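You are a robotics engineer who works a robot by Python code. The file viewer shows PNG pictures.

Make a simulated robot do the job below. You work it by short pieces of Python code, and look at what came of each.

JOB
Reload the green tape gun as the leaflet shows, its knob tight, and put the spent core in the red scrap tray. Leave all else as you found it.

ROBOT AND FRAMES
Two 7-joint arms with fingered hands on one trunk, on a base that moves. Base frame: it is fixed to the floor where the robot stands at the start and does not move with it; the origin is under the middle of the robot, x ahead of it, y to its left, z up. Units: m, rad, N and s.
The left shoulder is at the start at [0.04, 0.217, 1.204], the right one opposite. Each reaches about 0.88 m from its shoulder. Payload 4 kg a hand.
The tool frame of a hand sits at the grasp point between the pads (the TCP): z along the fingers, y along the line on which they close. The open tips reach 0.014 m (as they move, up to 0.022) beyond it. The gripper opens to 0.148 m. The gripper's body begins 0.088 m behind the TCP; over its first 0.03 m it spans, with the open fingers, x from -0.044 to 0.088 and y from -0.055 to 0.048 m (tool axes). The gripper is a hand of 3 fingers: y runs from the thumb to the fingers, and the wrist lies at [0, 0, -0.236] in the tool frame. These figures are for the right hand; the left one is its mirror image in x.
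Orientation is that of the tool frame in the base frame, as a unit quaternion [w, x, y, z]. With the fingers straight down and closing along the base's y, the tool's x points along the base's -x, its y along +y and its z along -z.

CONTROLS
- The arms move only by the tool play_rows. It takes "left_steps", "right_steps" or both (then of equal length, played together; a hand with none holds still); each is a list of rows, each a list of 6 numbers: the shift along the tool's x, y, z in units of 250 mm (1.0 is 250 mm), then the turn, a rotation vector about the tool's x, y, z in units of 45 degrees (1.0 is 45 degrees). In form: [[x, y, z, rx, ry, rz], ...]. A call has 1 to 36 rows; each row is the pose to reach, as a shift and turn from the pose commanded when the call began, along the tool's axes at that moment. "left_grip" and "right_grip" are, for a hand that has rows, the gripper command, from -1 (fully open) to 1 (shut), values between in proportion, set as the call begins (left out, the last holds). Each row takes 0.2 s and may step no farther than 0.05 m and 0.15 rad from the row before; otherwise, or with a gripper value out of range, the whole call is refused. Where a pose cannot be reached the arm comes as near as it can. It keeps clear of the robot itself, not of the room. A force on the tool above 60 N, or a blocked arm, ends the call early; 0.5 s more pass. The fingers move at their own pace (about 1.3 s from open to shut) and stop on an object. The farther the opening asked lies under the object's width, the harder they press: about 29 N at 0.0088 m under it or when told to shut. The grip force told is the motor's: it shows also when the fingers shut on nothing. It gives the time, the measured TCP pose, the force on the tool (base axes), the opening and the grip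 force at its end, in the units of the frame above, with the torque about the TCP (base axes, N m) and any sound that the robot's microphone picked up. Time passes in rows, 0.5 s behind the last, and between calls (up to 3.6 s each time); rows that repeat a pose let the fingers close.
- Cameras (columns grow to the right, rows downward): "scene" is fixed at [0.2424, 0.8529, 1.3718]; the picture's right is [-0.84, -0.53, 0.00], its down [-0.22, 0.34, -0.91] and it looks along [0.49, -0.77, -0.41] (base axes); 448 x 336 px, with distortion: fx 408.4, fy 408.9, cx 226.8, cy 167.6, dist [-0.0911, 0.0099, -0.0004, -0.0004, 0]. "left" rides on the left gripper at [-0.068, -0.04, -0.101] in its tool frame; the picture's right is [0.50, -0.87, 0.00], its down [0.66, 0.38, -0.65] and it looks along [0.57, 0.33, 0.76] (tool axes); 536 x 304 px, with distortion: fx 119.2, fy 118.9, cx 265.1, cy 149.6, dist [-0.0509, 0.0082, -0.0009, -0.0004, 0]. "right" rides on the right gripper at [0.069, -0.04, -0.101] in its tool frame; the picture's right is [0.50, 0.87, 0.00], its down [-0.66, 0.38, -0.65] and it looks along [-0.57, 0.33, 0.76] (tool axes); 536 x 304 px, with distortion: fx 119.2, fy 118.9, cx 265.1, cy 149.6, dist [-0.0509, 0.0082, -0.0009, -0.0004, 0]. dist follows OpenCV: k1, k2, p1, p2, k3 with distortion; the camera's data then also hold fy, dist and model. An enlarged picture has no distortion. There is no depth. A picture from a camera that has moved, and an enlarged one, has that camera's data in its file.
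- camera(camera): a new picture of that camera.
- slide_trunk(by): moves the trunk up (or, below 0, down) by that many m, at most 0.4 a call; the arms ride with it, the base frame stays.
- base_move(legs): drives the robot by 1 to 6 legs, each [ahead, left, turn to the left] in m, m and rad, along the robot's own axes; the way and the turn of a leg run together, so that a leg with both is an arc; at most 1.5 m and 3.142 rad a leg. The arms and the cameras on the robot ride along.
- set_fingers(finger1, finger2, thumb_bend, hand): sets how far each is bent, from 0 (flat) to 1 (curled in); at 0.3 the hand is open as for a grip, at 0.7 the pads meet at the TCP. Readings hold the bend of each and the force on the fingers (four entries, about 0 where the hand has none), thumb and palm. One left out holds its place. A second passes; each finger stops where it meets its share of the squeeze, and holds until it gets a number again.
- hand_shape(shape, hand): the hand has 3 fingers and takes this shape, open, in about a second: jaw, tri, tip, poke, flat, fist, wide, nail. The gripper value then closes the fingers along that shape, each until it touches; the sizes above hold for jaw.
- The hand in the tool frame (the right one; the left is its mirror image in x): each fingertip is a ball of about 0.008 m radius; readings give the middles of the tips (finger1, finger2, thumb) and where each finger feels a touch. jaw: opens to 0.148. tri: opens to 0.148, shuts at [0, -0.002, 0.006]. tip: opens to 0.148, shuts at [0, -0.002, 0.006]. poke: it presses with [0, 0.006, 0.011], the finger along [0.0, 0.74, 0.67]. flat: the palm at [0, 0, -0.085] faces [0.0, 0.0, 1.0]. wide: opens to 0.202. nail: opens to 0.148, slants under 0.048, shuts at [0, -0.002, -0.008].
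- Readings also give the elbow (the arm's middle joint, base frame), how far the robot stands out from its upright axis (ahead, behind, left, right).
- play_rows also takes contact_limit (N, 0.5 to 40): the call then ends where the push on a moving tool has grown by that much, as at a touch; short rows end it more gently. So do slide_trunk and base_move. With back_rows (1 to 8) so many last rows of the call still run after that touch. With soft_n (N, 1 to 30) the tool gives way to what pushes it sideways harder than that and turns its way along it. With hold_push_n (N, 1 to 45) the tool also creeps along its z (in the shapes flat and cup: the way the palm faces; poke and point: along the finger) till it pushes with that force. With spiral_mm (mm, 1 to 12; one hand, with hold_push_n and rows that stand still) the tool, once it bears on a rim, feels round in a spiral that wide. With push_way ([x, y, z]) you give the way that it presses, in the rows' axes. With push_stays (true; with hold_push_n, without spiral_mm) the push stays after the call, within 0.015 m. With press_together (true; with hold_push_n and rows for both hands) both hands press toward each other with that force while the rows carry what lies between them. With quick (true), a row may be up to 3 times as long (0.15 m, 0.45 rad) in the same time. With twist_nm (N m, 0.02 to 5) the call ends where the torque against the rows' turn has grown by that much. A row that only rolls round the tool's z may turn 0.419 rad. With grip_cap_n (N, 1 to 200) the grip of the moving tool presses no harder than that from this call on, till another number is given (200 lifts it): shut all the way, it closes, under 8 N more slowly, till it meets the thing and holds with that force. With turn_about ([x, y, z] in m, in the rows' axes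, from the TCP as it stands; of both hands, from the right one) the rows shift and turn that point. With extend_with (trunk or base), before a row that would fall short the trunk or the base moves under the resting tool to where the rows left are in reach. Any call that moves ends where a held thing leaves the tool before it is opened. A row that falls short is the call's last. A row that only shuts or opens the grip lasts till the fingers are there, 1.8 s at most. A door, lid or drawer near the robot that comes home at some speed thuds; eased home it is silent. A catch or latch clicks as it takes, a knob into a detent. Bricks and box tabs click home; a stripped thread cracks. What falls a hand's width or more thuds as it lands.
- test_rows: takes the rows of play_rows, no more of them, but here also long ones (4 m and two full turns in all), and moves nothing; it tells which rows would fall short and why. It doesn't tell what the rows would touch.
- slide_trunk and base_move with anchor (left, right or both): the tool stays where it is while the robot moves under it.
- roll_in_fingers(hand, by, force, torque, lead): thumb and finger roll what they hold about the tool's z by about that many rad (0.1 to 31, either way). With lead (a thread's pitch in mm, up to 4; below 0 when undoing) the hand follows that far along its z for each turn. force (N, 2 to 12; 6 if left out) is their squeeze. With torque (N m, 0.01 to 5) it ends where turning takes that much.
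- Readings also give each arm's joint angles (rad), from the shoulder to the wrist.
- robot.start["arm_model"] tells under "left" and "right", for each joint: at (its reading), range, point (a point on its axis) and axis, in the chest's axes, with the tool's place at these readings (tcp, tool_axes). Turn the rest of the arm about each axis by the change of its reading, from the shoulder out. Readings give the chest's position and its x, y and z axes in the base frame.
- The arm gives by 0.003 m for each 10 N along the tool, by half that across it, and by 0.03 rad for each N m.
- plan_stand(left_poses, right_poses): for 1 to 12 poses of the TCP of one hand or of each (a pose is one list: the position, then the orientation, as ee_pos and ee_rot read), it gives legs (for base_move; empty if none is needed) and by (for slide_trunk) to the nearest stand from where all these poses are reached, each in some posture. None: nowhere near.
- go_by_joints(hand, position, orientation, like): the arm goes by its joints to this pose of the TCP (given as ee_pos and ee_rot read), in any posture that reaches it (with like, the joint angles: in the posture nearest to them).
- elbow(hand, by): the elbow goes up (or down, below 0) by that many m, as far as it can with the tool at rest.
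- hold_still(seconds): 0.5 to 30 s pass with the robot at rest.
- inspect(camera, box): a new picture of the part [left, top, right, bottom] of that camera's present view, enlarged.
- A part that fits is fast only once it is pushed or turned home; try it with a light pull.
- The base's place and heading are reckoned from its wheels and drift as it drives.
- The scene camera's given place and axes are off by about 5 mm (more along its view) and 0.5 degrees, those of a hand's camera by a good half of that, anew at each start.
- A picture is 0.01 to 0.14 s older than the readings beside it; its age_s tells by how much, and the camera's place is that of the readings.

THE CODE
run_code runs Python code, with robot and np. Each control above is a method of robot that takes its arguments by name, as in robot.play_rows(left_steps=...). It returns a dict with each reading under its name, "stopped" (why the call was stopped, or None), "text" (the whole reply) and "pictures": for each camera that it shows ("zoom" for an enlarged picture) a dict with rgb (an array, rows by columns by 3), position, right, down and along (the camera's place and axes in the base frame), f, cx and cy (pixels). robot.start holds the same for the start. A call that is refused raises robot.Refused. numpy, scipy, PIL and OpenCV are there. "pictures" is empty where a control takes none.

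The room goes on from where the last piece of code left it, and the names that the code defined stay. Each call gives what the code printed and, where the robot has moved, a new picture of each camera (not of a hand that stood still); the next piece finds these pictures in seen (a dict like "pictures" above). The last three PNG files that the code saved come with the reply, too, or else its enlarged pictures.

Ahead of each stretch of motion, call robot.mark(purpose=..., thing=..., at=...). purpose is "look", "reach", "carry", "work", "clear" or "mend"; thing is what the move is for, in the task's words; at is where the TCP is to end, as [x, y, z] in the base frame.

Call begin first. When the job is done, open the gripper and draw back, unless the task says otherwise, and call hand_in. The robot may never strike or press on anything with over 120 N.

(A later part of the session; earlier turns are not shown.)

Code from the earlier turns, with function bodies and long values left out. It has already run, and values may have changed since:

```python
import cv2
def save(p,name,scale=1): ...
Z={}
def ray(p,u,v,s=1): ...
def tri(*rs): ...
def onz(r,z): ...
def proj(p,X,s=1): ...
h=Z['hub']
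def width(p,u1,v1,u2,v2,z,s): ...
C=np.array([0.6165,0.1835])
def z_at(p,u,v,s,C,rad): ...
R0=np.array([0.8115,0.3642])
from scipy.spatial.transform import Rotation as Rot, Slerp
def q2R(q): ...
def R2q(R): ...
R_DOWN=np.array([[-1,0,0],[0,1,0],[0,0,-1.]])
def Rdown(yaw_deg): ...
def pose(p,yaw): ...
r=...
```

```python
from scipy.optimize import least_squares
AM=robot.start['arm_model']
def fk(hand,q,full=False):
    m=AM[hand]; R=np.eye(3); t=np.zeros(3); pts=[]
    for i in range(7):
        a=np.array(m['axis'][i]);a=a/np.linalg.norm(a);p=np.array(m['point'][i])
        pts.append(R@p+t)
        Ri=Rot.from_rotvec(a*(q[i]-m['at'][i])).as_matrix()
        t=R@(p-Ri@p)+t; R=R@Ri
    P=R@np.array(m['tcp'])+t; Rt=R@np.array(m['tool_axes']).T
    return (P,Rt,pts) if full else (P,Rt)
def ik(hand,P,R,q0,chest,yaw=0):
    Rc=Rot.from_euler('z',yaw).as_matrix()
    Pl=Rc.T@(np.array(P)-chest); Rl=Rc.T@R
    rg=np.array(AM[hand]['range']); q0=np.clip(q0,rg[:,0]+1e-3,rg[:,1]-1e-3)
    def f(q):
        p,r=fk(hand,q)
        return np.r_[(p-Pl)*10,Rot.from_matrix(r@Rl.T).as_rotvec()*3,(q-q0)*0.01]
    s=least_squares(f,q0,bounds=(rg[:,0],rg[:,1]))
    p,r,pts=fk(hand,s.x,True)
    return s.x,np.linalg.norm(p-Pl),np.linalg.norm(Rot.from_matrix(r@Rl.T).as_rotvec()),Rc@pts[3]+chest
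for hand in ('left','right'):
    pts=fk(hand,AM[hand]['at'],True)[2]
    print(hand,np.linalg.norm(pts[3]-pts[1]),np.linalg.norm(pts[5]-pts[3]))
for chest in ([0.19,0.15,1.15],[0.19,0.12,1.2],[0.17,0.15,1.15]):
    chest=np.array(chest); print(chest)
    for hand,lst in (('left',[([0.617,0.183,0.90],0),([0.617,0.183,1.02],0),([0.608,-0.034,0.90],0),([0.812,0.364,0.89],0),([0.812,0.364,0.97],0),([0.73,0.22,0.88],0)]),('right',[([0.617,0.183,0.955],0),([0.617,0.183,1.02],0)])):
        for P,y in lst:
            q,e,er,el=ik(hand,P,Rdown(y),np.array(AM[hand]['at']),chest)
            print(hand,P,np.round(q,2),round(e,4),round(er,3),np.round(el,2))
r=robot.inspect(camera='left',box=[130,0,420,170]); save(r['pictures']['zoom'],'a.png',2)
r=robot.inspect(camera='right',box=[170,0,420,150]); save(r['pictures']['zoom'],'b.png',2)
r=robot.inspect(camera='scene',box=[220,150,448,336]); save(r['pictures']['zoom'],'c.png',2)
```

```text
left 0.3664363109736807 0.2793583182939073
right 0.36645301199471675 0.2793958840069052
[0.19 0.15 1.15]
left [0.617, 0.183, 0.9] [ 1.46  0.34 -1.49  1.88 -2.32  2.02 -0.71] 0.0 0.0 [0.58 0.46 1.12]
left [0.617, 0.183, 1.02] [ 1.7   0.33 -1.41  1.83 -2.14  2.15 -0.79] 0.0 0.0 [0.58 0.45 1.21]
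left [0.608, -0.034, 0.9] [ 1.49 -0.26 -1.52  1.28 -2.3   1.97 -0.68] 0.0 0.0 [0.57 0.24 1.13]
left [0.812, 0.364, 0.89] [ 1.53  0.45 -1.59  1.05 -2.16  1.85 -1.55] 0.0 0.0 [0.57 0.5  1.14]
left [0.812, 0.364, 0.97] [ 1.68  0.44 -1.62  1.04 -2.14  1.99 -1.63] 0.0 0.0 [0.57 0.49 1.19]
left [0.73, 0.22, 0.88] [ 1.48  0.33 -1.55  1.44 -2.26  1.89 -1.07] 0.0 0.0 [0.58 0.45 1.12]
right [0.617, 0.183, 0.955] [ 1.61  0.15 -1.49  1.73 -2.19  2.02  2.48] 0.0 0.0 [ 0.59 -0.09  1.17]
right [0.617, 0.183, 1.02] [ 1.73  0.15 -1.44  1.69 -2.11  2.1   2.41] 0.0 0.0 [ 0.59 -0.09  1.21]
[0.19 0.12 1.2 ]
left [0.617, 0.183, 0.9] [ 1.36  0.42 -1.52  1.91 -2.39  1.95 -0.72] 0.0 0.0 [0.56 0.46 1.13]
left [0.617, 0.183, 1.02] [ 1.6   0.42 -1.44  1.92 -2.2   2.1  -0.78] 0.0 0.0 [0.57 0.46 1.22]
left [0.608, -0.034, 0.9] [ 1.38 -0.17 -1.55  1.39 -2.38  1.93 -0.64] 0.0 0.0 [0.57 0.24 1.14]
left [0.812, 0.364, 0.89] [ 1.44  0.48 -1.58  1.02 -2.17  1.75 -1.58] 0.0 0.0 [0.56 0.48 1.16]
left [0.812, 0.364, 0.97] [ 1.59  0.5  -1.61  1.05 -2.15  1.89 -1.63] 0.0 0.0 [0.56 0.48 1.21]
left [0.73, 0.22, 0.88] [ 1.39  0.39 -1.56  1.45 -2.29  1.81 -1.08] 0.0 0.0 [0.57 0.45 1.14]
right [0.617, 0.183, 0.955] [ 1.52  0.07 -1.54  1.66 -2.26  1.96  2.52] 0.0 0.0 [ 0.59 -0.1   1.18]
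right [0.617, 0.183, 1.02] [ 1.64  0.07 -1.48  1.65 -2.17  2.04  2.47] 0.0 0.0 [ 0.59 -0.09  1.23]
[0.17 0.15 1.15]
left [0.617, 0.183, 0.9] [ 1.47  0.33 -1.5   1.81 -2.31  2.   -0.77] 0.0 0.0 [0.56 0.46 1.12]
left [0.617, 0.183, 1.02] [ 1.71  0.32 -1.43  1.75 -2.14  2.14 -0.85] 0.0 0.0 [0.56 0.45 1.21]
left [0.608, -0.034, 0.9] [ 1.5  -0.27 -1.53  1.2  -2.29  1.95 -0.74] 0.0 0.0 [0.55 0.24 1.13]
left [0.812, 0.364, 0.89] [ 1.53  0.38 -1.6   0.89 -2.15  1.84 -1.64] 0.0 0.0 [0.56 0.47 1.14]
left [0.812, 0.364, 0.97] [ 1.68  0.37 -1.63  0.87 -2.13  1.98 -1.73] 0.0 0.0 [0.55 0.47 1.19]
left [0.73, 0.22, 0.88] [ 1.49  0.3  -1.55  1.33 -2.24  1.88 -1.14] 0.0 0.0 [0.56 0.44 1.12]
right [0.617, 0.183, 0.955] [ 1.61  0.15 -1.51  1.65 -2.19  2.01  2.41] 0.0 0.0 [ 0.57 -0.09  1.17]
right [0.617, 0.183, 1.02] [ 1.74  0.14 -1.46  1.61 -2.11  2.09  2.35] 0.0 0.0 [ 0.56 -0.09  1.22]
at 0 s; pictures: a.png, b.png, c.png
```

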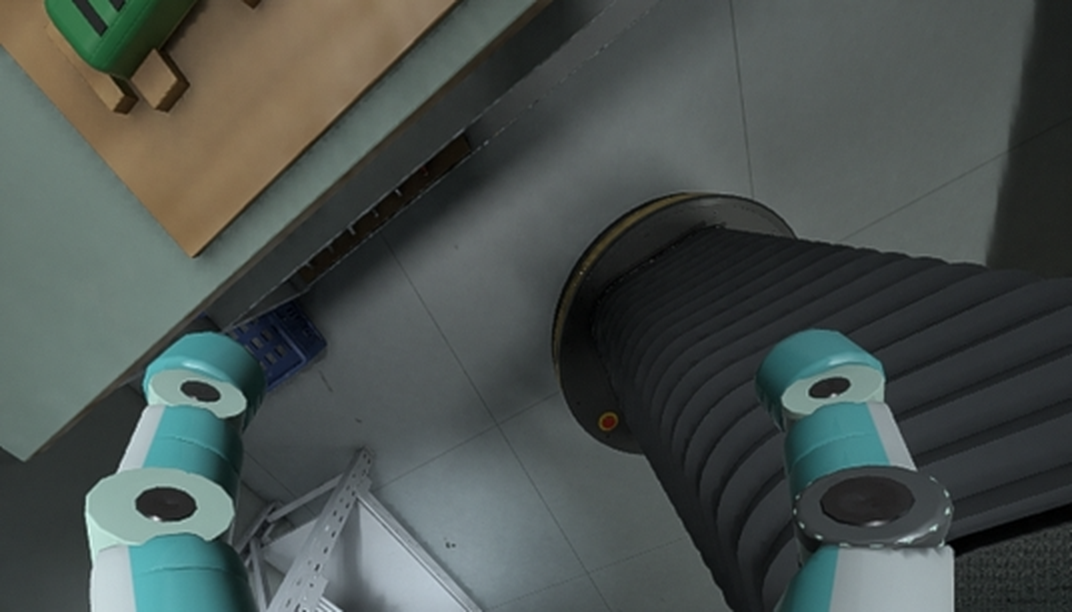

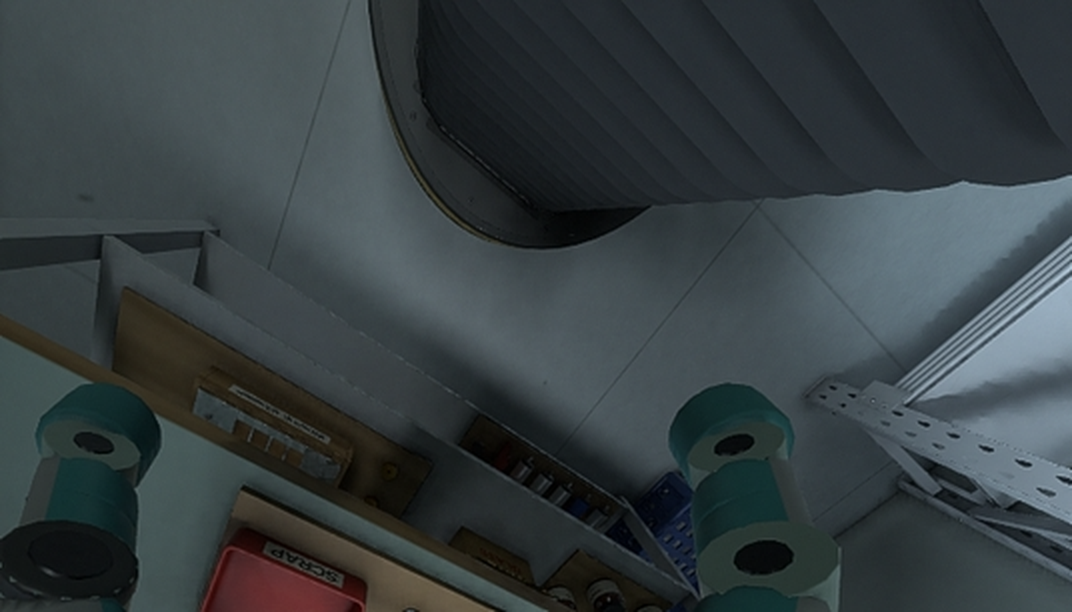

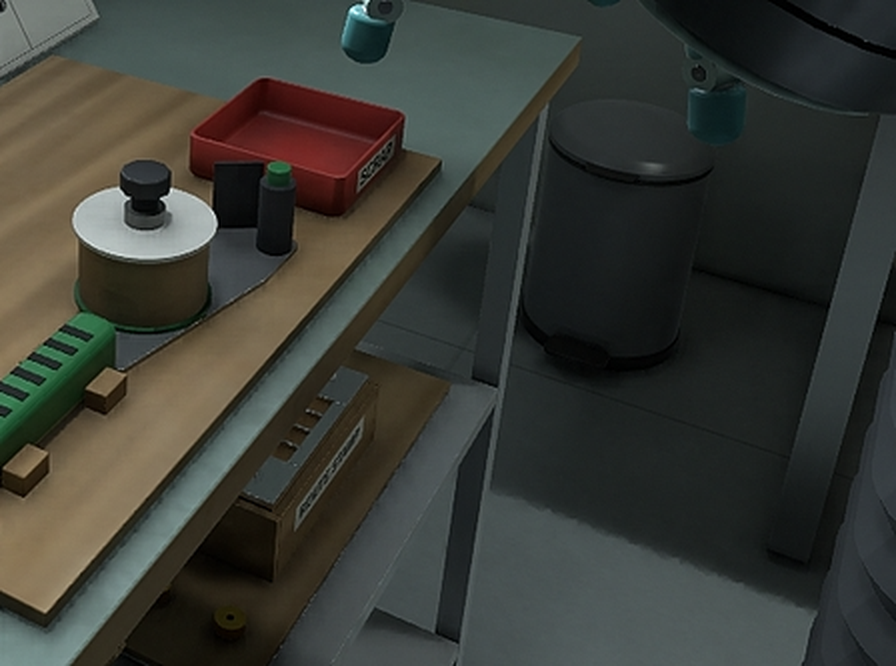

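```python
ST={k:v for k,v in robot.start.items()}
def upd(r,show=('left','right')):
    for k,v in r.items():
        if k not in('pictures','text'): ST[k]=v
    print('t',r.get('t'),'stopped:',r.get('stopped'))
    for hd in show:
        print(hd,'pos',ST[hd+'_ee_pos'],'rot',ST[hd+'_ee_rot'],'F',ST[hd+'_contact_force'],'M',ST[hd+'_moment'],'w',ST[hd+'_gripper_width'],'gf',ST[hd+'_finger_force'],ST[hd+'_finger forces'])
        print('   tips',ST[hd+'_fingertips'],'q',ST[hd+'_joint angles'])
    for ln in r['text'].split('\n'):
        key=ln.split(':')[0]
        if key not in robot.start and ln.strip(): print('  |',ln)
    return r
def cur(hd): return np.array(ST[hd+'_ee_pos'],float),q2R(ST[hd+'_ee_rot'])
def gw(w): return float(np.clip(1-2*w/0.148,-1,1))
def path(P0,R0,wps,n=None,step=0.035,rstep=0.11,blend=0.03):
    # wps: list of (P,R); rounded corners, eased ends; returns list of (P,R)
    Ps=[np.array(P0,float)]+[np.array(w[0],float) for w in wps]; Rs=[R0]+[w[1] for w in wps]
    L=[max(np.linalg.norm(Ps[i+1]-Ps[i]),np.linalg.norm(Rot.from_matrix(Rs[i+1]@Rs[i].T).as_rotvec())*step/rstep,1e-5) for i in range(len(wps))]
    S=np.r_[0,np.cumsum(L)]; sl=Slerp(S,Rot.from_matrix(np.array(Rs)))
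    def lin(s): return np.array([np.interp(s,S,[p[k] for p in Ps]) for k in range(3)])
    def at(s):
        for i in range(1,len(Ps)-1):
            b=min(blend,L[i-1]/2,L[i]/2)
            if abs(s-S[i])<b:
                t=(s-S[i]+b)/(2*b); return (1-t)**2*lin(S[i]-b)+2*t*(1-t)*Ps[i]+t*t*lin(S[i]+b)
        return lin(s)
    if n is None: n=int(np.ceil(S[-1]/step))+2
    w=np.ones(n)
    if n>=4: w[0]=w[-1]=0.35; w[1]=w[-2]=0.75
    elif n==3: w[0]=w[-1]=0.6
    ss=np.minimum(np.cumsum(w)/w.sum()*S[-1],S[-1])
    return [(at(s),sl(s).as_matrix()) for s in ss]
def torows(P0,R0,pl):
    return [list(map(float,np.r_[R0.T@(P-P0)/0.25,Rot.from_matrix(R0.T@R).as_rotvec()/(np.pi/4)])) for P,R in pl]
def move(left=None,right=None,n=None,step=0.035,test=False,pad=0,blend=0.03,**kw):
    W={'left':left,'right':right}; W={k:v for k,v in W.items() if v is not None}
    if n is None: n=max(len(path(*cur(k),v,step=step)) for k,v in W.items())
    a={}
    for k,v in W.items():
        rows=torows(*cur(k),path(*cur(k),v,n=n,step=step,blend=blend)); a[k+'_steps']=rows+[rows[-1]]*pad
    if test:
        r=robot.test_rows(**a); print(n,r['text']); return r
    return upd(robot.play_rows(**a,**kw),show=tuple(W))
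robot.mark(purpose='reach',thing='knob of the tape gun',at=[0.561,0.046,1.09])
r=upd(robot.base_move(legs=[[0.18,0.07,0.0]]))
print(ST['robot x, y, heading'],ST['chest position'])
r=upd(robot.hand_shape(shape='tip',hand='right'),show=('right',))
```

```text
t 2.2 stopped: None
left pos [0.5582, 0.3258, 1.1263] rot [-0.002, -0.002, 1.0, -0.002] F [0.0, -0.5, 0.5] M [0.0, -0.01, 0.02] w 0.1478 gf 0.1 [0.0, 0.0, 0.0, 0.1, 0.1, 0.1]
   tips [[-0.0713, 0.0409, 0.006], [0.0711, 0.041, 0.0067], [-0.0006, -0.0827, 0.0052]] q [1.906, 0.955, -1.419, 2.142, -1.997, 2.279, -1.145]
right pos [0.5632, 0.0482, 1.0899] rot [-0.003, 0.0, 1.0, -0.001] F [-0.7, 0.4, -0.6] M [0.02, 0.03, 0.03] w 0.1477 gf 0.1 [0.0, 0.1, 0.0, 0.0, 0.1, 0.0]
   tips [[0.0708, 0.0412, 0.0067], [-0.0715, 0.041, 0.0063], [0.0004, -0.0822, 0.006]] q [1.747, 0.305, -1.356, 1.99, -2.063, 2.166, 2.541]
[0.1824, 0.074, 0.002] [0.1878, 0.0722, 1.2036]
t 3.1 stopped: None
right pos [0.5632, 0.048, 1.0902] rot [-0.002, 0.0, 1.0, -0.001] F [0.2, 0.5, -0.3] M [0.0, 0.05, -0.01] w 0.1477 gf 0.0 [0.1, 0.0, 0.0, 0.0, 0.0, 0.0]
   tips [[0.0708, 0.0412, 0.0067], [-0.0715, 0.041, 0.0063], [0.0004, -0.0822, 0.006]] q [1.747, 0.305, -1.356, 1.991, -2.063, 2.166, 2.543]
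at 3 s; pictures: scene, right, left
```

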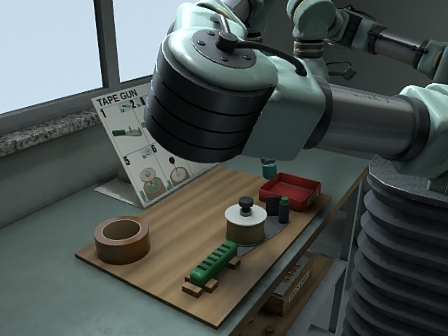

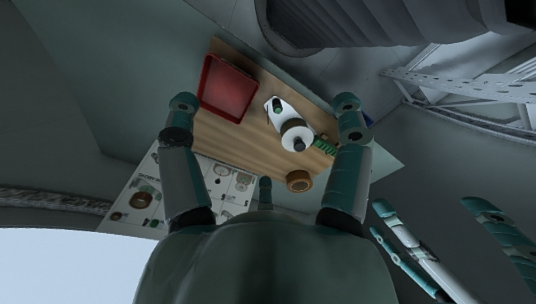

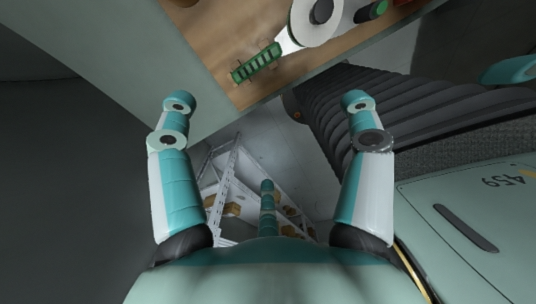

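```python
def zoom(cam,box,name=None,key=None,s=2):
    p=robot.inspect(camera=cam,box=[int(b) for b in box])['pictures']['zoom']
    if key: Z[key]=p
    if name: save(p,name,s)
    return p
zoom('right',[252,110,342,161],'a.png','r3')
zoom('left',[275,0,375,57],'b.png','l3')
zoom('right',[190,50,300,130],'c.png','r3t')
for k in('r3','l3'): print(proj(Z[k],[[0.617,0.183,0.954],[0.617,0.183,0.918],[0.5698,0.0866,0.9267]],2))
```

```text
[[566.0832 433.3845]
 [532.2332 338.8686]
 [314.4564 -14.1268]]
[[ 512.8069  182.6451]
 [ 436.6018  230.4775]
 [1062.625   161.8853]]
at 3 s; pictures: a.png, b.png, c.png
```

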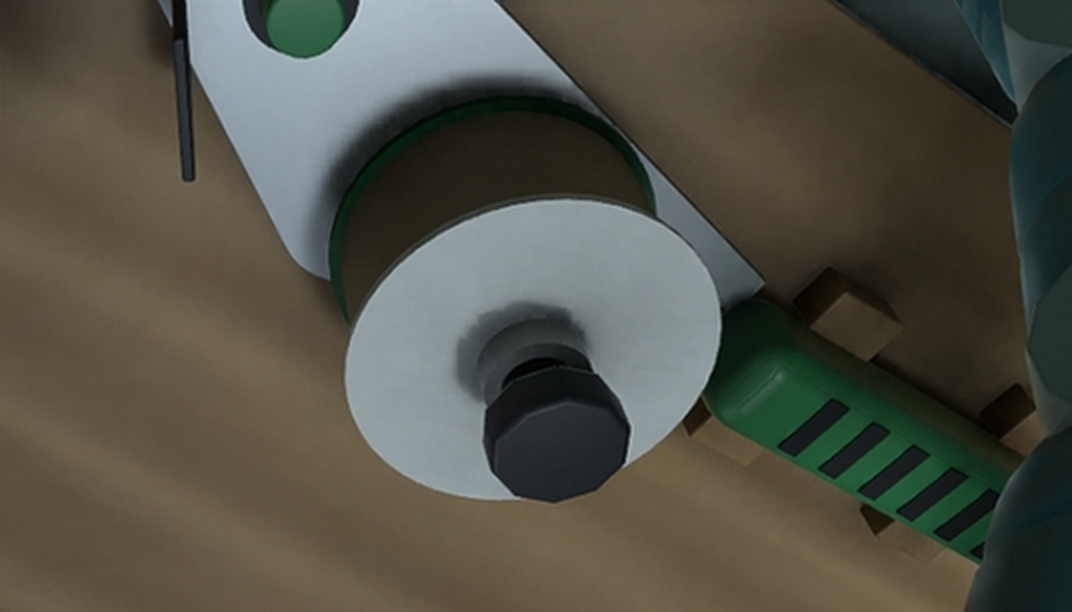

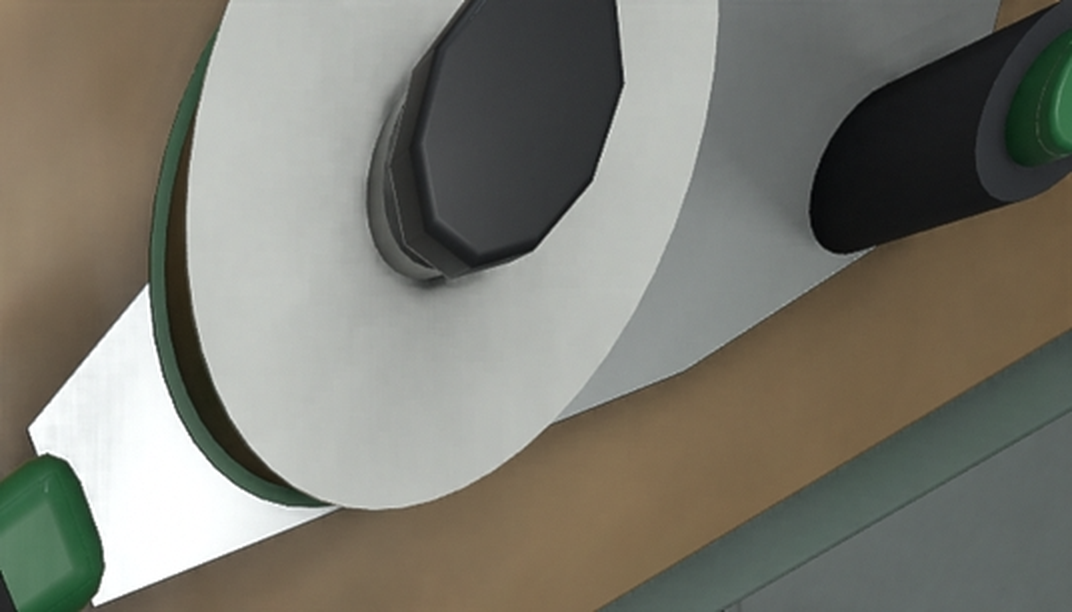

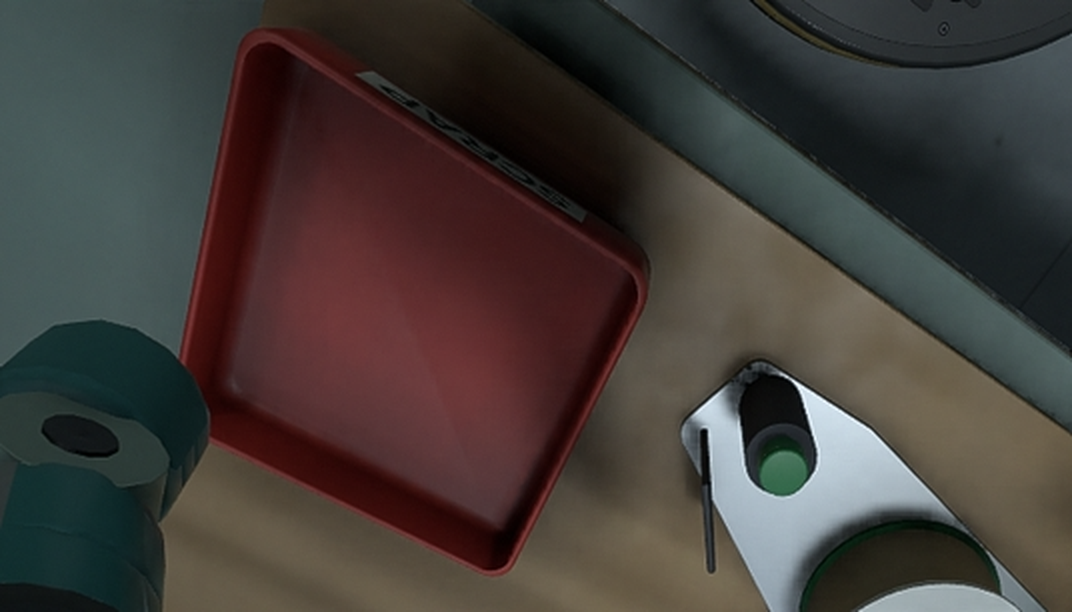

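```python
def fitc(pts):
    pts=np.array(pts)[:,:2]; A=np.c_[2*pts,np.ones(len(pts))]; s=np.linalg.lstsq(A,(pts**2).sum(1),rcond=None)[0]
    c=s[:2]; r=np.sqrt(s[2]+c@c); return c,r,np.std(np.linalg.norm(pts-c,axis=1))
def circ(p,px,z,s=2): return fitc([onz(ray(p,u,v,s),z) for u,v in px])
dr=[(346,375),(365,305),(430,238),(500,206),(565,198),(650,215),(700,255),(721,320),(700,392),(640,456),(490,499),(420,482),(368,440)]
dl=[(228,0),(196,120),(188,220),(205,370),(260,470),(330,503),(385,509),(480,481),(555,422),(640,300),(700,150),(718,20)]
for z in (0.912,0.918,0.924):
    print(z,circ(Z['r3'],dr,z),circ(Z['l3'],dl,z))
print('knob',tri(ray(Z['r3'],558,451,2),ray(Z['l3'],522,118,2)))
for z in (0.95,0.954,0.958): print(onz(ray(Z['r3'],558,451,2),z),onz(ray(Z['l3'],522,118,2),z))
print('tray',[onz(ray(Z['r3t'],*a,2),0.898) for a in[(248,33),(644,275),(505,572)]])
```

```text
0.912 (array([0.625 , 0.1908]), np.float64(0.04578642466669866), np.float64(0.00016074635643474123)) (array([0.6237, 0.1787]), np.float64(0.04754341969827694), np.float64(0.0003985735831939347))
0.918 (array([0.6222, 0.1869]), np.float64(0.044802475712541895), np.float64(0.0001572919218408777)) (array([0.6238, 0.1807]), np.float64(0.046645526974988166), np.float64(0.0003910462256265207))
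0.924 (array([0.6195, 0.183 ]), np.float64(0.04381852675838609), np.float64(0.00015383748724699827)) (array([0.6238, 0.1828]), np.float64(0.04574763425169662), np.float64(0.0003835188680591217))
knob (array([0.6218, 0.1822, 0.9568]), [0.0016, 0.0016])
[0.6239 0.1878 0.95  ] [0.6232 0.1788 0.95  ]
[0.6217 0.1848 0.954 ] [0.6233 0.1804 0.954 ]
[0.6196 0.1818 0.958 ] [0.6233 0.1819 0.958 ]
tray [array([ 0.557 , -0.0901,  0.898 ]), array([0.5549, 0.026 , 0.898 ]), array([0.6703, 0.0276, 0.898 ])]
at 3 s; pictures: none, as the robot has not moved
```

```python
robot.mark(purpose='reach',thing='knob of the tape gun',at=[0.621,0.183,1.0])
kw=dict(left=[([0.68,0.43,1.14],Rdown(25))],right=[([0.615,0.17,1.05],Rdown(50)),([0.621,0.183,1.0],Rdown(60))])
move(**kw,test=True)
r=move(**kw,right_grip=gw(0.06),left_grip=gw(0.06))
```

```text
12 every row is in reach
left fingertips at the last pose, as now bent (base frame): [[0.727, 0.497, 1.135], [0.598, 0.437, 1.135], [0.715, 0.356, 1.135]]
right fingertips at the last pose, as now bent (base frame): [[0.549, 0.141, 0.995], [0.62, 0.264, 0.995], [0.691, 0.141, 0.995]]
t 6.8 stopped: None
left pos [0.6798, 0.4293, 1.141] rot [0.001, -0.215, 0.977, 0.001] F [-0.1, -0.3, -0.3] M [0.0, 0.04, -0.01] w 0.0599 gf 0.1 [0.0, 0.0, 0.0, 0.0, 0.0, 0.1]
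   tips [[-0.0318, 0.0187, 0.0063], [0.0328, 0.0194, 0.0064], [0.0, -0.0376, 0.0061]] q [1.99, 0.929, -1.648, 1.546, -2.18, 2.316, -1.351]
right pos [0.6208, 0.1823, 1.0015] rot [0.002, -0.501, 0.866, 0.0] F [0.0, -0.2, -0.1] M [0.0, -0.02, 0.0] w 0.0603 gf 0.0 [0.1, 0.1, 0.2, 0.0, 0.1, 0.0]
   tips [[0.0328, 0.0187, 0.0053], [-0.0326, 0.0184, 0.0065], [-0.0011, -0.0385, 0.0061]] q [1.691, -0.044, -1.609, 1.527, -2.044, 1.85, 1.506]
  | left joints allow a turn about the tool's z of: [1.745, -4.712]
  | right joints allow a turn about the tool's z of: [1.92, -4.538]
at 7 s; pictures: scene, right, left
```

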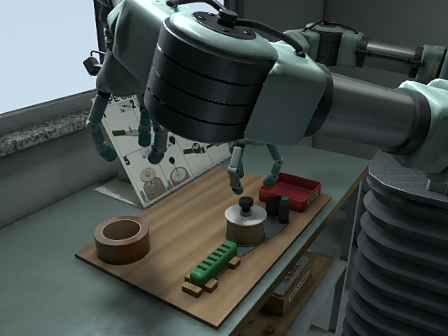

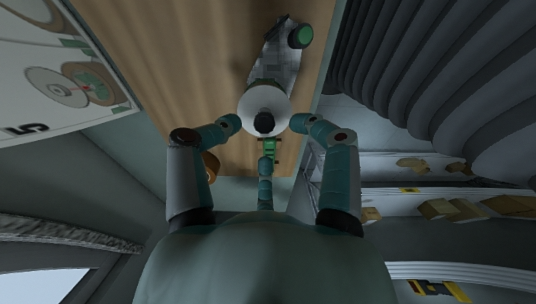

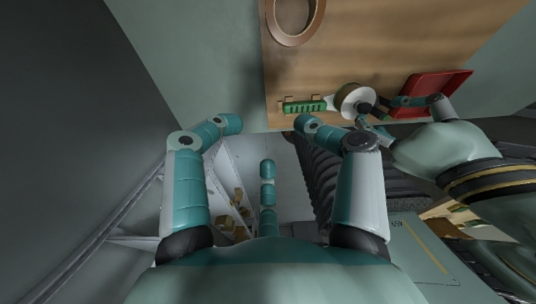

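```python
zoom('right',[205,78,325,146],'a.png','r4')
zoom('left',[325,72,415,123],'b.png','l4')
zoom('scene',[205,160,295,230],'c.png','s4')
for k in('r4','l4','s4'): print(proj(Z[k],[[0.621,0.183,0.956],[0.621,0.183,0.92]],2))
P,R=cur('right'); tips=np.array(ST['right_fingertips'])@R.T+P
print(tips); 
for k in('r4','l4','s4'): print(k,proj(Z[k],tips,2))
```

```text
[[535.66   425.6946]
 [536.5979 327.6503]]
[[433.6368 467.9634]
 [342.8918 411.9515]]
[[397.3955 364.2117]
 [394.5705 502.8948]]
[[0.5883 0.1632 0.996 ]
 [0.6211 0.2197 0.9951]
 [0.6547 0.1641 0.9955]]
r4 [[819.8488 446.0218]
 [533.6632 771.2123]
 [242.3055 448.8078]]
l4 [[572.2951 671.8938]
 [371.2289 555.6942]
 [750.955  370.1406]]
s4 [[574.095  205.8685]
 [314.0799 272.1368]
 [314.2153 141.2428]]
at 7 s; pictures: a.png, b.png, c.png
```

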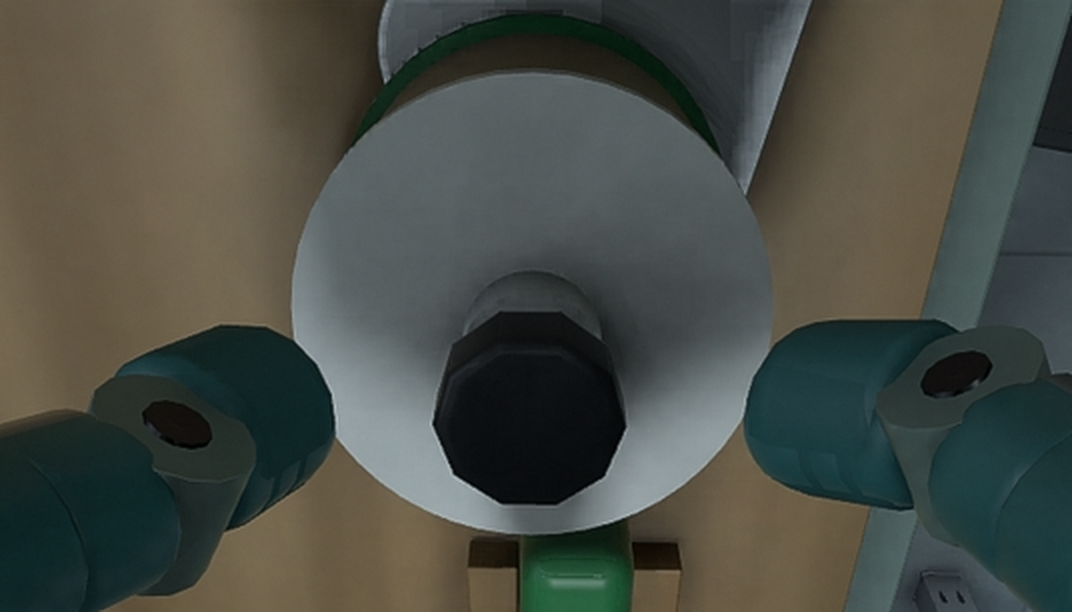

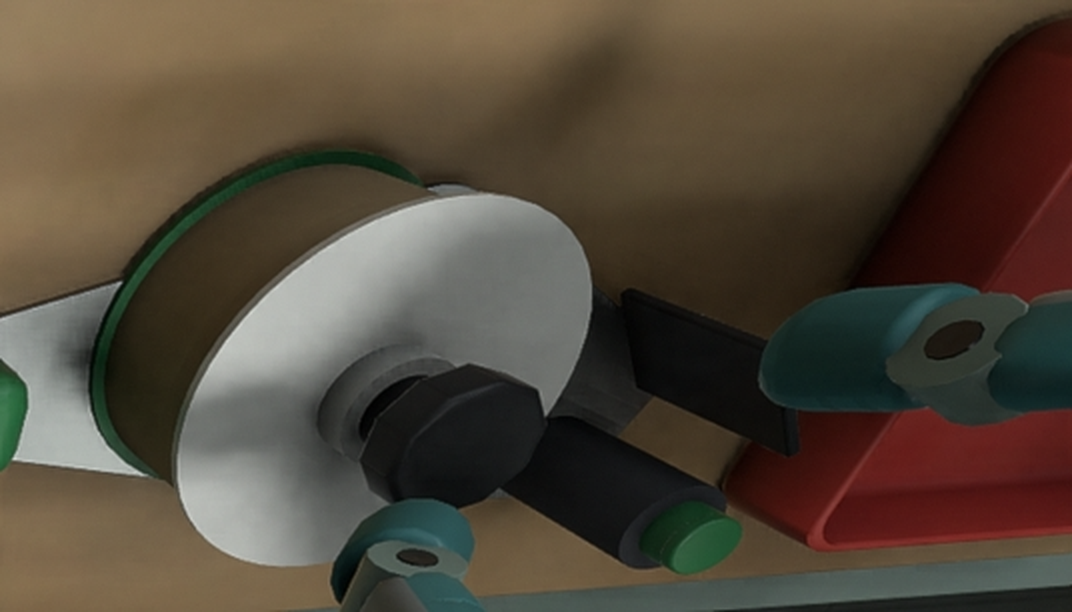

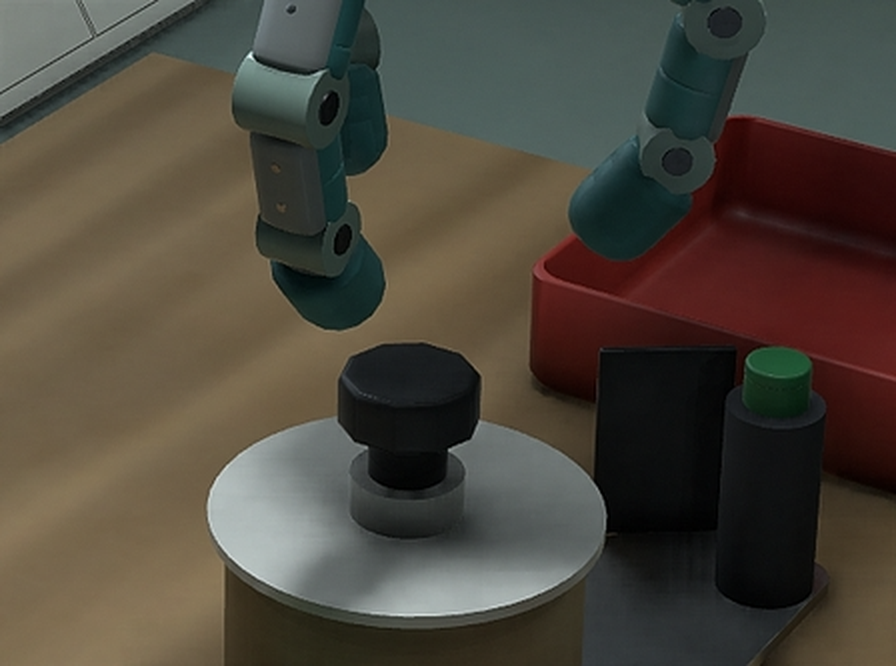

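```python
print(tri(ray(Z['r3'],558,451,2),ray(Z['r4'],530,427,2)))
print(tri(ray(Z['r3'],558,451,2),ray(Z['r4'],530,427,2),ray(Z['l3'],522,118,2),ray(Z['l4'],470,447,2)))
d4=[(292,300),(310,210),(360,140),(440,90),(530,73),(620,90),(710,148),(755,215),(772,300),(745,420),(690,485),(630,518),(530,533),(430,512),(335,435)]
for z in (0.914,0.918,0.922): print(z,circ(Z['r4'],d4,z),circ(Z['r3'],dr,z))
for z in (0.952,0.956,0.96): print(z,width(Z['r4'],434,427,626,427,z,2))
```

```text
(array([0.6219, 0.1847, 0.9538]), [0.0002, 0.0002])
(array([0.6229, 0.1812, 0.9578]), [0.0032, 0.0014, 0.0007, 0.0043])
0.914 (array([0.6217, 0.188 ]), np.float64(0.045422063631553676), np.float64(0.00035377754474006214)) (array([0.6241, 0.1895]), np.float64(0.04545844168198296), np.float64(0.00015959487823679022))
0.918 (array([0.6216, 0.1862]), np.float64(0.04444734123603359), np.float64(0.00034618575193448955)) (array([0.6222, 0.1869]), np.float64(0.044802475712541895), np.float64(0.0001572919218408777))
0.922 (array([0.6216, 0.1843]), np.float64(0.04347261884050038), np.float64(0.0003385939591289002)) (array([0.6204, 0.1843]), np.float64(0.044146509743108), np.float64(0.00015498896544494434))
0.952 (array([0.622 , 0.1855, 0.952 ]), np.float64(0.03089135787640434))
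0.956 (array([0.6219, 0.1832, 0.956 ]), np.float64(0.030058706720705965))
0.96 (array([0.6219, 0.181 , 0.96  ]), np.float64(0.02922605556500781))
at 7 s; pictures: none, as the robot has not moved
```

```python
robot.mark(purpose='reach',thing='knob of the tape gun',at=[0.622,0.184,0.954])
r=move(right=[([0.622,0.184,0.954],Rdown(60))],n=5,right_grip=gw(0.044))
r=upd(robot.play_rows(right_steps=[[0]*6],right_grip=1,grip_cap_n=8),show=('right',))
def tipc(hd):
    P,R=cur(hd); t=np.array(ST[hd+'_fingertips']); c,rr,_=fitc(t); return P+R@np.r_[c,t[:,2].mean()],c,2*rr-0.016
print(tipc('right'))
zoom('right',[205,98,325,166],'a.png','r5')
zoom('scene',[205,170,295,240],'c.png','s5')
```

```text
t 8.2 stopped: None
right pos [0.6214, 0.1839, 0.9539] rot [0.001, -0.5, 0.866, -0.001] F [0.6, -0.8, 0.0] M [0.0, -0.03, -0.01] w 0.045 gf 0.1 [0.0, 0.0, 0.0, 0.0, 0.1, 0.0]
   tips [[0.0258, 0.0149, 0.0067], [-0.026, 0.0152, 0.0056], [-0.0003, -0.0292, 0.006]] q [1.609, -0.056, -1.658, 1.511, -2.091, 1.791, 1.532]
  | right joints allow a turn about the tool's z of: [1.92, -4.538]
t 9.7 stopped: None
right pos [0.6212, 0.1841, 0.9536] rot [0.0, -0.5, 0.866, -0.001] F [0.0, -0.3, -0.2] M [-0.01, 0.01, 0.03] w 0.0284 gf 8.4 [4.1, 4.8, 0.1, 0.1, 4.8, 0.0]
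   tips [[0.0165, 0.0104, 0.0043], [-0.0215, 0.0119, 0.0065], [0.0006, -0.0214, 0.0052]] q [1.609, -0.056, -1.658, 1.511, -2.091, 1.791, 1.532]
  | left_mean force: [0.07, -0.21, -0.01]
  | right_mean force: [0.06, 0.44, -0.04]
  | right_touch: [[0.0126, 0.0069, 0.0066], [-0.016, 0.0082, 0.0056], [-0.0016, -0.0149, 0.0063]]
  | right joints allow a turn about the tool's z of: [1.92, -4.538]
(array([0.6225, 0.1867, 0.9483]), array([-0.0029,  0.0002]), np.float64(0.02785289119998012))
at 10 s; pictures: scene, right, a.png, c.png
```

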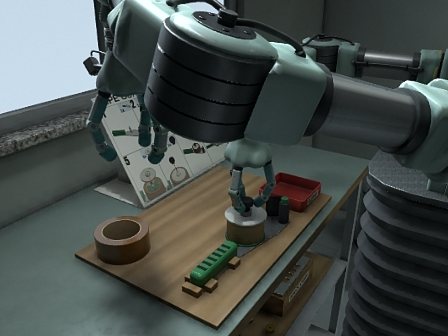

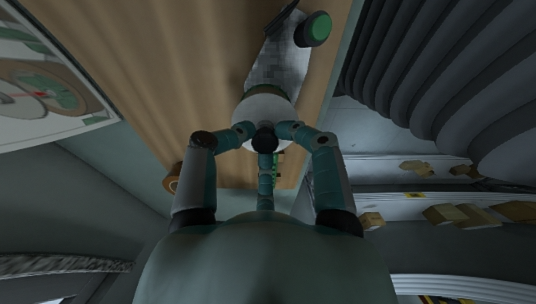

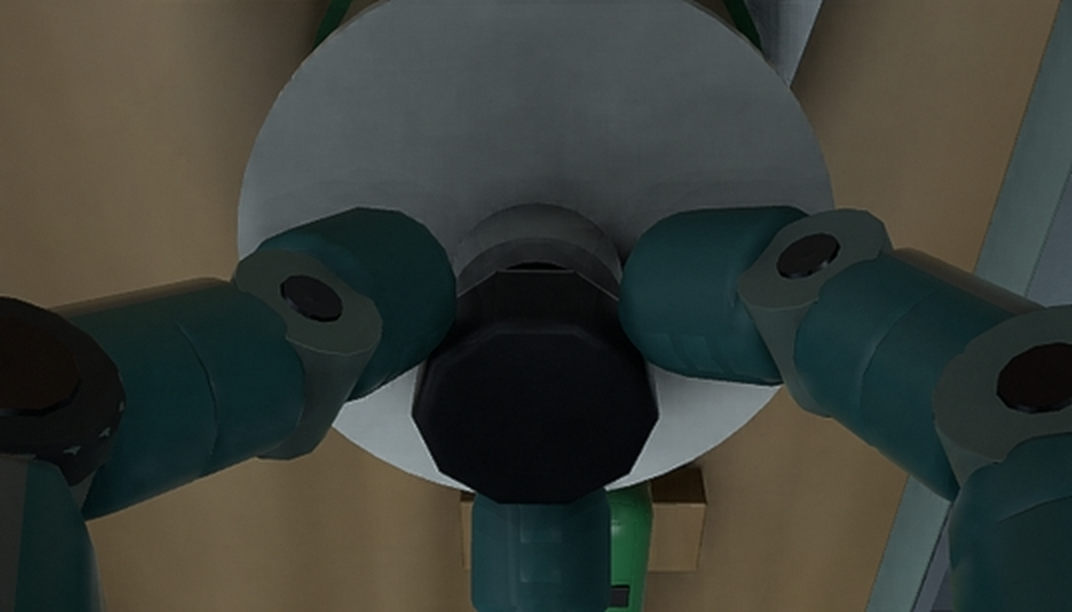

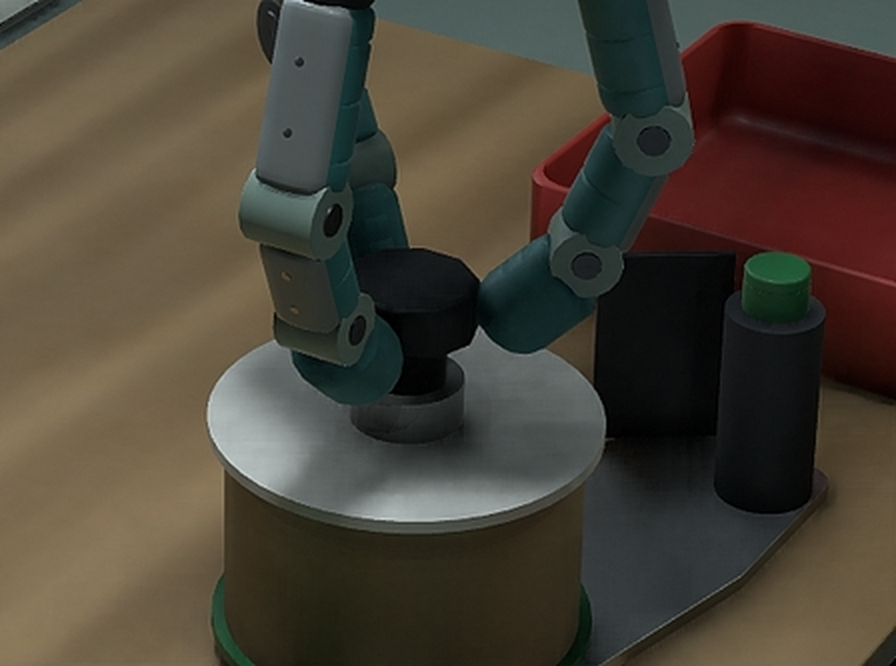

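```python
robot.mark(purpose='work',thing='knob of the tape gun',at=[0.622,0.186,0.956])
r=move(right=[([0.6222,0.1862,0.9535],Rdown(60))],n=1,right_grip=gw(0.034),grip_cap_n=200)
r=upd(robot.roll_in_fingers(hand='right',by=-6.28,force=10,lead=-1.5),show=('right',))
print(tipc('right'))
zoom('right',[205,98,325,166],'a.png','r6')
zoom('scene',[205,170,295,240],'c.png','s6')
```

```text
t 10.5 stopped: None
right pos [0.6235, 0.1862, 0.9543] rot [0.0, -0.5, 0.866, -0.001] F [-1.2, 0.0, 0.3] M [-0.04, 0.0, -0.03] w 0.033 gf 0.0 [0.5, 0.0, 0.0, 0.0, 0.0, 0.0]
   tips [[0.0202, 0.011, 0.0059], [-0.0233, 0.0142, 0.0067], [0.0003, -0.0228, 0.0062]] q [1.609, -0.063, -1.66, 1.501, -2.089, 1.789, 1.527]
  | right_touch: [[0.0147, 0.0067, 0.0057], -, -]
  | right joints allow a turn about the tool's z of: [1.92, -4.538]
t 35.8 stopped: None
right pos [0.6228, 0.1862, 0.9564] rot [0.001, 0.868, 0.497, -0.002] F [0.2, 0.8, -1.2] M [-0.02, 0.0, 0.01] w 0.0394 gf 0.1 [0.1, 0.0, 0.1, 0.0, 0.0, 0.0]
   tips [[0.0237, 0.0142, 0.0067], [-0.0249, 0.0139, 0.0062], [0.0002, -0.0277, 0.0054]] q [1.812, -0.108, -1.92, 1.494, -1.709, 1.457, -1.518]
  | left_mean force: [0.0, 0.0, 0.24]
  | right_mean force: [0.32, 0.27, -0.2]
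  | fingers rolled: -6.283
  | strokes: 3
(array([0.6227, 0.1856, 0.9503]), array([-0.0005,  0.0002]), np.float64(0.03990023064041666))
at 36 s; pictures: scene, right, a.png, c.png
```

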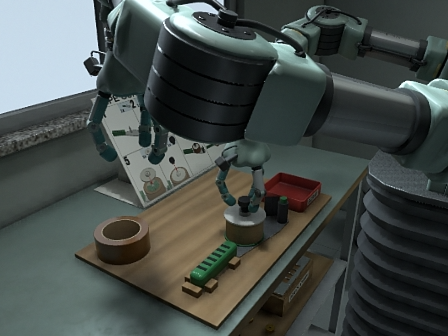

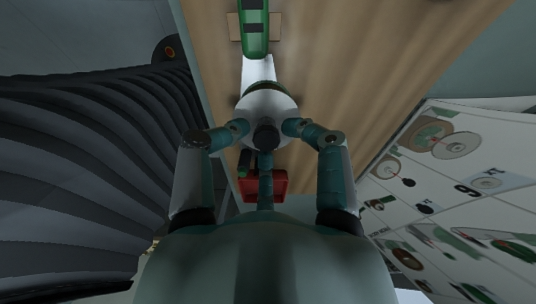

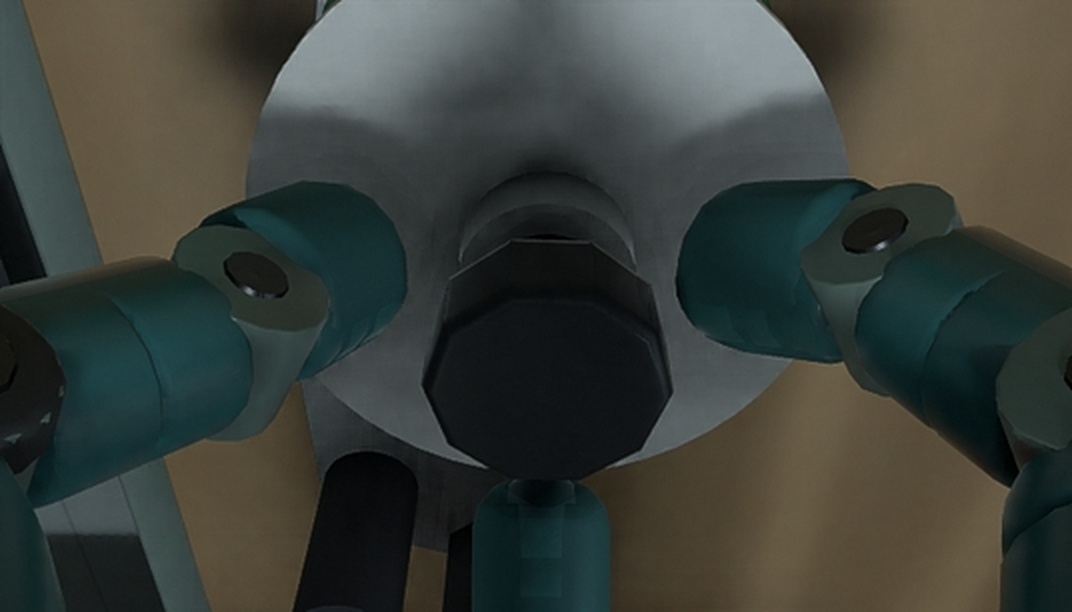

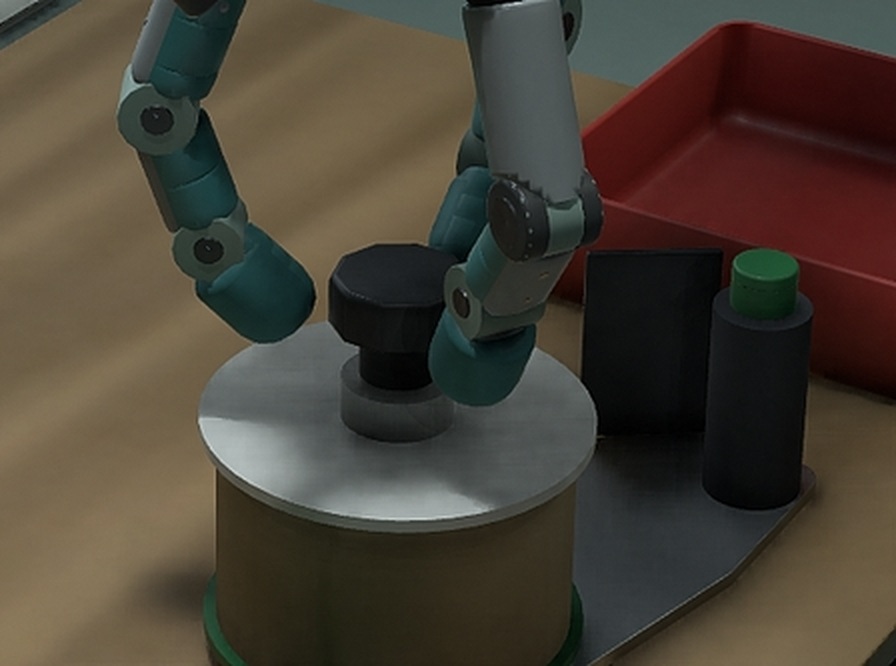

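```python
robot.mark(purpose='work',thing='knob of the tape gun',at=[0.623,0.186,0.962])
r=upd(robot.roll_in_fingers(hand='right',by=-31,force=8,lead=-0.9),show=('right',))
print(tipc('right'))
zoom('right',[205,98,325,166],'a.png','r7')
zoom('scene',[205,170,295,240],'c.png','s7')
```

```text
t 109.5 stopped: None
right pos [0.6234, 0.1875, 0.9591] rot [0.002, 0.504, 0.864, -0.003] F [0.0, -0.4, 0.1] M [0.01, 0.01, 0.03] w 0.0334 gf 0.0 [0.0, 0.1, 0.1, 0.1, 0.0, 0.1]
   tips [[0.0222, 0.0126, 0.0053], [-0.022, 0.0128, 0.0061], [0.0002, -0.0251, 0.0063]] q [1.866, -0.131, -1.979, 1.489, -1.616, 1.391, -2.562]
  | left_mean force: [0.1, -0.05, 0.06]
  | right_mean force: [0.23, -0.32, -0.44]
  | fingers rolled: -16.755
  | strokes: 6
(array([0.6236, 0.1876, 0.9532]), array([0.    , 0.0003]), np.float64(0.034721564799792076))
at 110 s; pictures: scene, right, a.png, c.png
```

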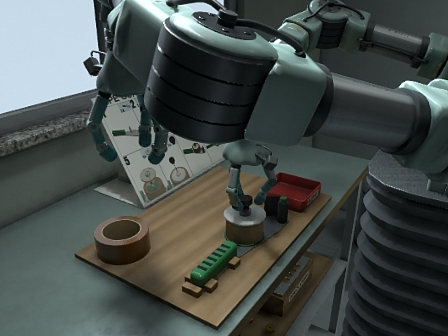

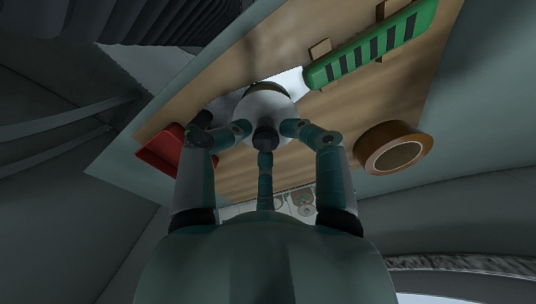

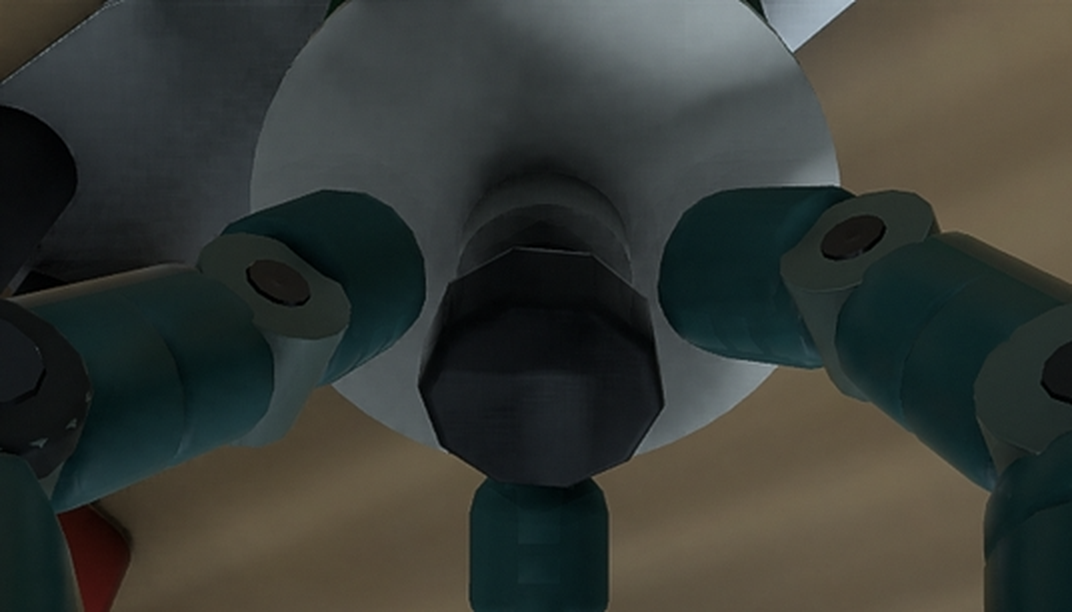

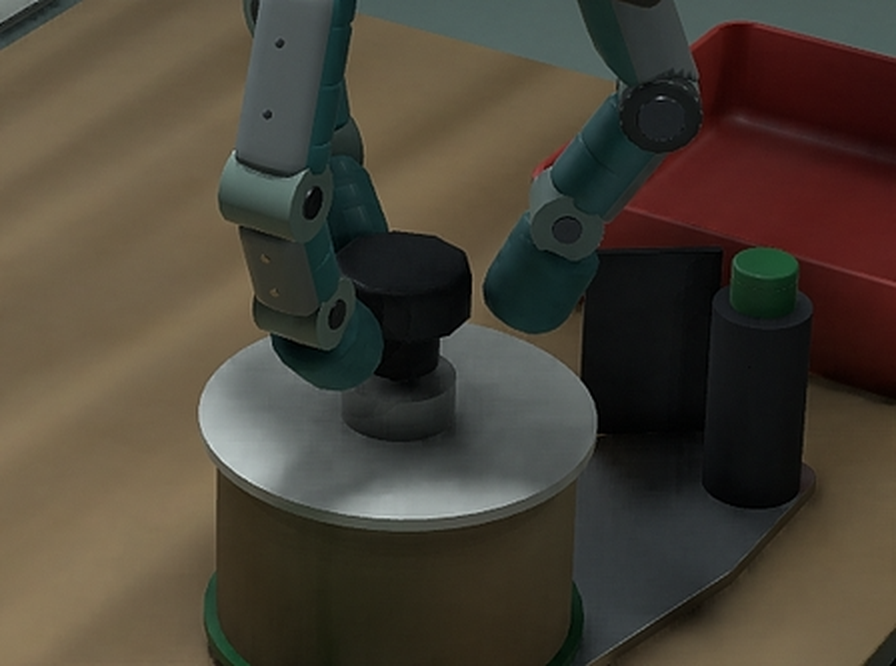

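```python
print(r['text'][-400:])
robot.mark(purpose='work',thing='knob of the tape gun',at=[0.623,0.187,0.963])
r=upd(robot.roll_in_fingers(hand='right',by=-31,force=8,lead=-1.0),show=('right',))
print(tipc('right'))
zoom('right',[205,98,325,166],'a.png','r8')
zoom('scene',[205,170,295,240],'c.png','s8')
```

```text
_joint angles: [1.866, -0.131, -1.979, 1.489, -1.616, 1.391, -2.562]
right_elbow: [0.5662, -0.0706, 1.2994]
trunk travel left (down, up): [-0.375, 0.131]
robot x, y, heading: [0.1823, 0.0739, 0.002]
stands out: [0.608, 0.276, 0.563, 0.276]
chest position: [0.1868, 0.0737, 1.2038]
chest axes: [[1.0, 0.0025, -0.0046], [-0.0025, 1.0, -0.0022], [0.0046, 0.0022, 1.0]]
fingers rolled: -16.755
strokes: 6
t 126.8 stopped: it has come off its thread and is still held
right pos [0.6231, 0.1876, 0.9644] rot [0.005, 0.504, 0.864, -0.004] F [-0.1, -0.4, -0.2] M [0.01, 0.03, -0.01] w 0.026 gf 8.3 [6.2, 6.0, 0.0, 0.0, 6.7, 0.0]
   tips [[0.0166, 0.01, 0.005], [-0.0157, 0.0097, 0.0046], [-0.0001, -0.0204, 0.0046]] q [1.876, -0.133, -1.977, 1.484, -1.609, 1.4, -2.569]
  | right_touch: [[0.0138, 0.0068, 0.005], [-0.0132, 0.0066, 0.0057], [0.0, -0.0154, 0.006]]
  | fingers rolled: -3.142
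  | strokes: 2
(array([0.622 , 0.1875, 0.9597]), array([ 0.0006, -0.001 ]), np.float64(0.022881093087837222))
at 127 s; pictures: scene, right, a.png, c.png
```

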